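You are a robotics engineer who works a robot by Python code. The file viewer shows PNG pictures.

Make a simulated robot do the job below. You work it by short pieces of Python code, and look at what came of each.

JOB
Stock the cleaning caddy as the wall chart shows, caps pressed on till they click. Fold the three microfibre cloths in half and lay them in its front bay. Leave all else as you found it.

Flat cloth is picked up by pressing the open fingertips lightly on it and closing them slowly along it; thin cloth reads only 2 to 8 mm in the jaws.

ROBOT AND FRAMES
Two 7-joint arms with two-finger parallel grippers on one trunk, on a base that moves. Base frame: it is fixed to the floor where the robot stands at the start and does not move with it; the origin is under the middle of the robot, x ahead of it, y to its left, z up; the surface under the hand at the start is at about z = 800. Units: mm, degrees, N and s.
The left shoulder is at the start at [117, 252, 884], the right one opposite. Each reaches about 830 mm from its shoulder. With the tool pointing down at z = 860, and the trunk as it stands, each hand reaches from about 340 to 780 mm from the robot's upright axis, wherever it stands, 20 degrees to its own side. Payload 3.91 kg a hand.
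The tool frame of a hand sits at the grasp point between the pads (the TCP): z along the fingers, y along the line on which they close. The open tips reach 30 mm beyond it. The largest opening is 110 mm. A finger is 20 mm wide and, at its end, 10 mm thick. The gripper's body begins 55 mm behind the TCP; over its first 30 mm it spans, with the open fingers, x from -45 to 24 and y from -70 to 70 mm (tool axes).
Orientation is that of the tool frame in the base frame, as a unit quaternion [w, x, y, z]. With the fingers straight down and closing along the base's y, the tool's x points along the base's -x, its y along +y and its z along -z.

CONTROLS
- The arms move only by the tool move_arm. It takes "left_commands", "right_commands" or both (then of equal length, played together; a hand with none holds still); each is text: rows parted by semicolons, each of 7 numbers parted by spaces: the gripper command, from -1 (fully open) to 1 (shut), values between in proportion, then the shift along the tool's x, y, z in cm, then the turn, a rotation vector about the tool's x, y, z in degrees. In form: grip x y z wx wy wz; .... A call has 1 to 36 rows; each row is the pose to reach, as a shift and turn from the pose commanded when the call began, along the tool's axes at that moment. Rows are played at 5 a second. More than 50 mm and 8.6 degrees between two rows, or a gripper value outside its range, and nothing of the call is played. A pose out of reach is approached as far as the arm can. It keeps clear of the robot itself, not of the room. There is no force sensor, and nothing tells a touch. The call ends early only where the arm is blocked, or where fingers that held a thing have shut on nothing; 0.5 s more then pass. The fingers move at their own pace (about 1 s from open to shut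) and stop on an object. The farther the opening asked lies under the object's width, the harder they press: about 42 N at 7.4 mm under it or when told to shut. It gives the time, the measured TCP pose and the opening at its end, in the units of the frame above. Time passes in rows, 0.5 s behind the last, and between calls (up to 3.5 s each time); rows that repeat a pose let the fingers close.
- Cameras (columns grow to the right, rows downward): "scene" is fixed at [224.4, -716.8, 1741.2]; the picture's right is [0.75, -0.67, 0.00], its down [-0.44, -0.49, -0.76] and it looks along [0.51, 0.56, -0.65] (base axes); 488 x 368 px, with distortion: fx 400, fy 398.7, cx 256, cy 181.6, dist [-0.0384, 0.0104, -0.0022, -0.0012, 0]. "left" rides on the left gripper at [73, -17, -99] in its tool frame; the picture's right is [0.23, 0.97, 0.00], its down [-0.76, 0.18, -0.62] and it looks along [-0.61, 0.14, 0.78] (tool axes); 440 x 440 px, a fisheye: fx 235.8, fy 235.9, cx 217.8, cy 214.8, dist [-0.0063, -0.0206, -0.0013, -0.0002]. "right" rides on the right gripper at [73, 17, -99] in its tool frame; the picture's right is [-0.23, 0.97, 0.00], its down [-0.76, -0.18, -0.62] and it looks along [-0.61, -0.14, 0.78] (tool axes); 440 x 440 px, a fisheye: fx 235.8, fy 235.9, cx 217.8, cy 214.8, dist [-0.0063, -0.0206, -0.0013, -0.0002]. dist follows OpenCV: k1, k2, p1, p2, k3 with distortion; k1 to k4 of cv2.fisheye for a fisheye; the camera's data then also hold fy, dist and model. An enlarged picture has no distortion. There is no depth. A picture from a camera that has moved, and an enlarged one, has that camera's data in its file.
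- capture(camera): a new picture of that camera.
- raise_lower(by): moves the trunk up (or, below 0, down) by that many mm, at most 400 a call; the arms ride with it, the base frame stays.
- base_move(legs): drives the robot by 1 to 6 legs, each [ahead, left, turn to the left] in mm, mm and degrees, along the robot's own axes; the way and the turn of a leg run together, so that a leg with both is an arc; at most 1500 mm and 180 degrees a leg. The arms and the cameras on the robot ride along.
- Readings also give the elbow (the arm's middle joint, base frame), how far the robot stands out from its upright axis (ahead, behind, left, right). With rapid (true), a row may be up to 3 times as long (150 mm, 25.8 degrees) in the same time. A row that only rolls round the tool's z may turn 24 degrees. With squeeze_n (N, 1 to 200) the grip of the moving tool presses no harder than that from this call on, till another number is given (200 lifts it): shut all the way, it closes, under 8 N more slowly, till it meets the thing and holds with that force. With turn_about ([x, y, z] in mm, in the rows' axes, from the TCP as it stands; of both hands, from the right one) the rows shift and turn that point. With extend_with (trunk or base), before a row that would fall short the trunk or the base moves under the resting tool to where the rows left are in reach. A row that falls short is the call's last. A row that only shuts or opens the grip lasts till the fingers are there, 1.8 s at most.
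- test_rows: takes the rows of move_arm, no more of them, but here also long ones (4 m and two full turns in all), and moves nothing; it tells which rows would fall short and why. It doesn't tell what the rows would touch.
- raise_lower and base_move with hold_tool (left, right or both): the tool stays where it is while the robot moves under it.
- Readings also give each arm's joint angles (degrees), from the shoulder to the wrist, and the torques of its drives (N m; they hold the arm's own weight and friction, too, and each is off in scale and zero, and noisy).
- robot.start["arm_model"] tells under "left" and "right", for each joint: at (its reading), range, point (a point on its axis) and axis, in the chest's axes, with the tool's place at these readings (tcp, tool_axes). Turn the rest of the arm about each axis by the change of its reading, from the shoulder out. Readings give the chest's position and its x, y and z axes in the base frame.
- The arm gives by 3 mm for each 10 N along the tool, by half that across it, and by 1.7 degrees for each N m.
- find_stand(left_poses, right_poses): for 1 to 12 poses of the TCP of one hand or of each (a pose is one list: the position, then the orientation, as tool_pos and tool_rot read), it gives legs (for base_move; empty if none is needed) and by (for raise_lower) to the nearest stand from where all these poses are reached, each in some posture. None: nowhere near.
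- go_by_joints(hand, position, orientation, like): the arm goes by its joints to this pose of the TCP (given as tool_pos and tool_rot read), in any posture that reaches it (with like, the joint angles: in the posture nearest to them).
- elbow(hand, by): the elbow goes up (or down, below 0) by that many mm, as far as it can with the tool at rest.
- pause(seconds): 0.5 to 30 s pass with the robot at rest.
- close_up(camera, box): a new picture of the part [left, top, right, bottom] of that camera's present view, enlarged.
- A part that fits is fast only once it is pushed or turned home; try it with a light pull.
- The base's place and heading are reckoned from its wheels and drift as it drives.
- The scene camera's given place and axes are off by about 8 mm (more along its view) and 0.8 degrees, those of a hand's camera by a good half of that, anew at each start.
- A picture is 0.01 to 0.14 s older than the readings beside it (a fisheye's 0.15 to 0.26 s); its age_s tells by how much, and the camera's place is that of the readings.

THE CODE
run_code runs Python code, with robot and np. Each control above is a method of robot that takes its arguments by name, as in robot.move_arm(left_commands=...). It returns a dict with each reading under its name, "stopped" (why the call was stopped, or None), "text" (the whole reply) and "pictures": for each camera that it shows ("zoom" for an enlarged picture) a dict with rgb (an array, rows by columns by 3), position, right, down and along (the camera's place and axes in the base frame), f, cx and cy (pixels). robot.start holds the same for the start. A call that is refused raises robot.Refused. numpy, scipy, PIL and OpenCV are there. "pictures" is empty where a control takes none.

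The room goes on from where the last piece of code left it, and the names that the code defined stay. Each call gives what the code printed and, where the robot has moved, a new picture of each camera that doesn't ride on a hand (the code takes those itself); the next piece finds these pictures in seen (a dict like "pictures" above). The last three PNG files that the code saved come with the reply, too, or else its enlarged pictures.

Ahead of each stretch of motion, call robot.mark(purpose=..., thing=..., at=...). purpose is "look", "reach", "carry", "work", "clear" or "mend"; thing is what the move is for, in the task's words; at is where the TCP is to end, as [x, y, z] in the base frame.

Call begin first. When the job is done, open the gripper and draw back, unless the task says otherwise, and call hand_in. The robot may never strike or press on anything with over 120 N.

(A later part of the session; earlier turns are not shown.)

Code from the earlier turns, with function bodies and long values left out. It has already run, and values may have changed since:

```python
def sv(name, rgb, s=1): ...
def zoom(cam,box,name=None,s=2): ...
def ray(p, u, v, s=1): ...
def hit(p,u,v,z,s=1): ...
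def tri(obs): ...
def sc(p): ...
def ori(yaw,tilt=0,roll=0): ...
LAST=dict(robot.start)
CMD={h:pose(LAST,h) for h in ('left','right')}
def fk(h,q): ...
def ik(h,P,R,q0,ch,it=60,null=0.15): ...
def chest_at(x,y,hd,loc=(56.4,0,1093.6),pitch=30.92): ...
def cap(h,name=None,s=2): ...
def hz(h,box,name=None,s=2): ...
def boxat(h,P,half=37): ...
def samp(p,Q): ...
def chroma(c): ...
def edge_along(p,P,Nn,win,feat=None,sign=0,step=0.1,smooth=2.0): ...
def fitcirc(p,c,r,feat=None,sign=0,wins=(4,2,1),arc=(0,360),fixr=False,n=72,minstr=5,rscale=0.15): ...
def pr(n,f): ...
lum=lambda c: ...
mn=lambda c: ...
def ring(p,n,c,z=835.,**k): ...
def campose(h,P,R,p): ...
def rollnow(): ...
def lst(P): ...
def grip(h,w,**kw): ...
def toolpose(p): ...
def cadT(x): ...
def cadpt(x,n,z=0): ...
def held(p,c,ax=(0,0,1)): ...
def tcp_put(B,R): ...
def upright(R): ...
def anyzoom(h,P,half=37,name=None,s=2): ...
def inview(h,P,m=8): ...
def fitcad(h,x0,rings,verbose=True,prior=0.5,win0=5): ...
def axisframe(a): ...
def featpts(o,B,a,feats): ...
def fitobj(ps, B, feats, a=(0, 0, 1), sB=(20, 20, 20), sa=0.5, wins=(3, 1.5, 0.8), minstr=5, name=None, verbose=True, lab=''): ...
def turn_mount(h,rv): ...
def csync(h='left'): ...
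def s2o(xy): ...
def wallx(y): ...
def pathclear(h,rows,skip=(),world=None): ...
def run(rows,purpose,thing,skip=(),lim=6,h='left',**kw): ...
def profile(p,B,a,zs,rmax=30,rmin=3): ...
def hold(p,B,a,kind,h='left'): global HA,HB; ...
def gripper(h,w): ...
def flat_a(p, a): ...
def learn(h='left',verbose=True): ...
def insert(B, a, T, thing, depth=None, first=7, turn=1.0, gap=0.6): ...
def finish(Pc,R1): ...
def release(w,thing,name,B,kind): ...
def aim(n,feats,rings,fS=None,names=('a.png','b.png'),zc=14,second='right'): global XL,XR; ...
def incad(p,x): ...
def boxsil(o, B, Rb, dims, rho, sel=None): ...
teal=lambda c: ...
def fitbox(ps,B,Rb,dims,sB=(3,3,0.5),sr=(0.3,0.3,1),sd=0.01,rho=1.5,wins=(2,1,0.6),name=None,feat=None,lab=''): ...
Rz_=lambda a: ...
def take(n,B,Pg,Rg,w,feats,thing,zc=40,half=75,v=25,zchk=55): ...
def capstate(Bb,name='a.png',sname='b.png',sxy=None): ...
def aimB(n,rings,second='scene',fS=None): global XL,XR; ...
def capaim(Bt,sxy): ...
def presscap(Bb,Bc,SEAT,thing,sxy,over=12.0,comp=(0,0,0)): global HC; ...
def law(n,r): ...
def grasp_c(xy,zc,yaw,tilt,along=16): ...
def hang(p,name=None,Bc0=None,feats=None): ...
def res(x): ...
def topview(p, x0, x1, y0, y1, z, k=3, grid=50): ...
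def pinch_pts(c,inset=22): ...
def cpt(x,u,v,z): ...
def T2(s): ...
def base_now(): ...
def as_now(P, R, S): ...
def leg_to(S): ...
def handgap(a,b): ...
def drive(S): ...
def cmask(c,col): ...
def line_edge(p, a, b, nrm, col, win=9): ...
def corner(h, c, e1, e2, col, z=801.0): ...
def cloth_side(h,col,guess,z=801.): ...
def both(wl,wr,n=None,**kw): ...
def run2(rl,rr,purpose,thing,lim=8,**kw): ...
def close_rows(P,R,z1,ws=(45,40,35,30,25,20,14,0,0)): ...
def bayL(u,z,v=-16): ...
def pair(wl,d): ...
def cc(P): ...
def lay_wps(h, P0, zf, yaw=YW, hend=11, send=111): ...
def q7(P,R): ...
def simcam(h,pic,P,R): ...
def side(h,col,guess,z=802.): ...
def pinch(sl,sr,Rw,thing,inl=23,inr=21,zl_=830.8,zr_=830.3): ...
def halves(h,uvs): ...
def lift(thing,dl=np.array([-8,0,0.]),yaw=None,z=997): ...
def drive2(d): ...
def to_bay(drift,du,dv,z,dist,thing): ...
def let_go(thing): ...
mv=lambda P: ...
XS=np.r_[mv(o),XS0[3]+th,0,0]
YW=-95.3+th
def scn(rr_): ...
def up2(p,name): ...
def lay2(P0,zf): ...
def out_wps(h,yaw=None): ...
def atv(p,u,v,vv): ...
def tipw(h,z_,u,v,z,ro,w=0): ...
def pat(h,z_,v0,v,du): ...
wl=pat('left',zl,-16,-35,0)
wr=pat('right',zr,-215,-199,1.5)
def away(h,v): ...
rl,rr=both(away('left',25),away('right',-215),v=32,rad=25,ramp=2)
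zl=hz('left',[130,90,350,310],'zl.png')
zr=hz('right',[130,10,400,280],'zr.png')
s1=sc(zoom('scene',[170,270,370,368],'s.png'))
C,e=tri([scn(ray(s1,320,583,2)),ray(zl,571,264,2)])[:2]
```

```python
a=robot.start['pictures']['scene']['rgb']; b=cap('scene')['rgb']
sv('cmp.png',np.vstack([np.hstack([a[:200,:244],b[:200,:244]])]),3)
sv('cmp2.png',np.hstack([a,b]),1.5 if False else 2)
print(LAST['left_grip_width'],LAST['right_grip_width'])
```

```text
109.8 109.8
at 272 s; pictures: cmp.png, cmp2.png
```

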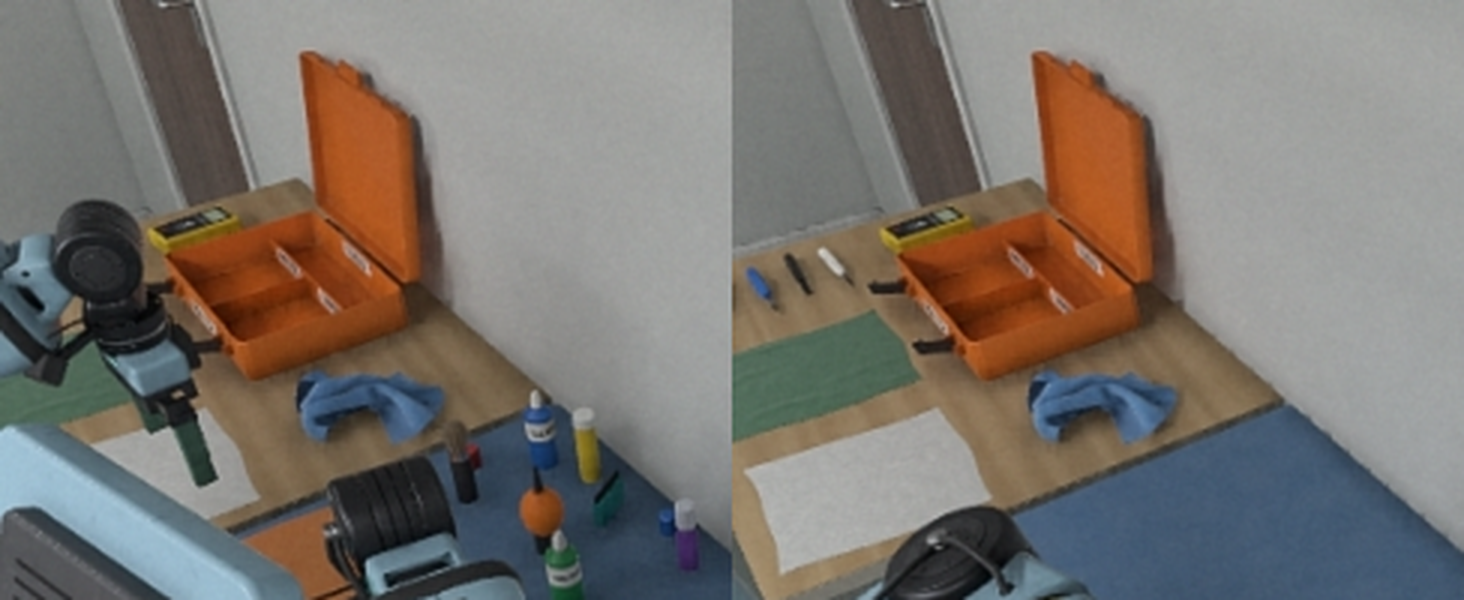

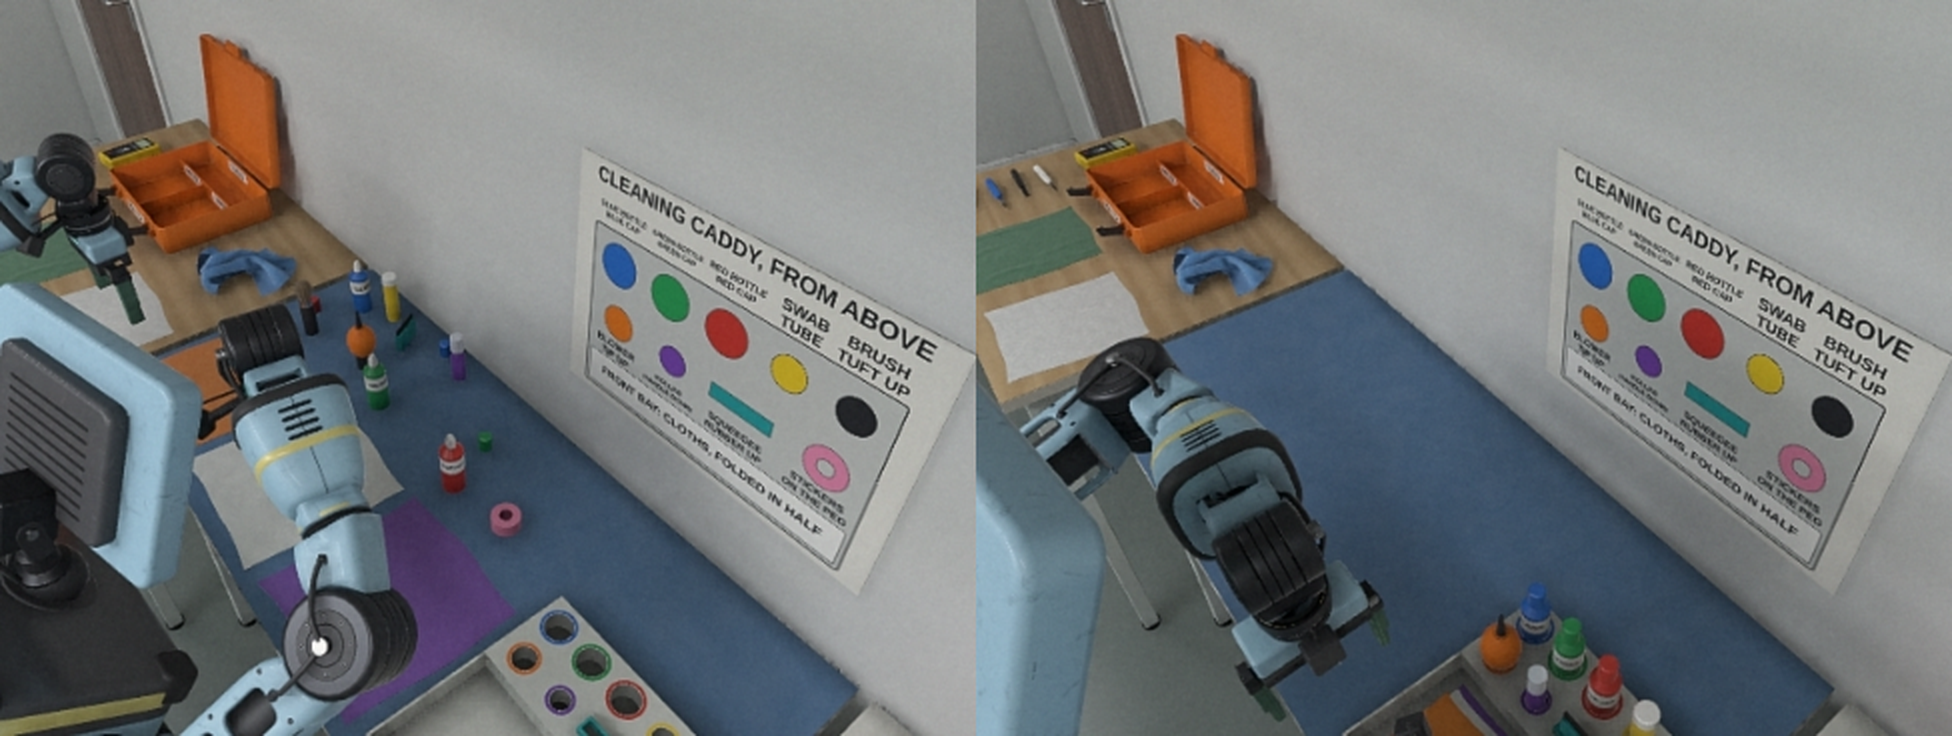

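Request:
hand_in()

```text
Handed in.
```

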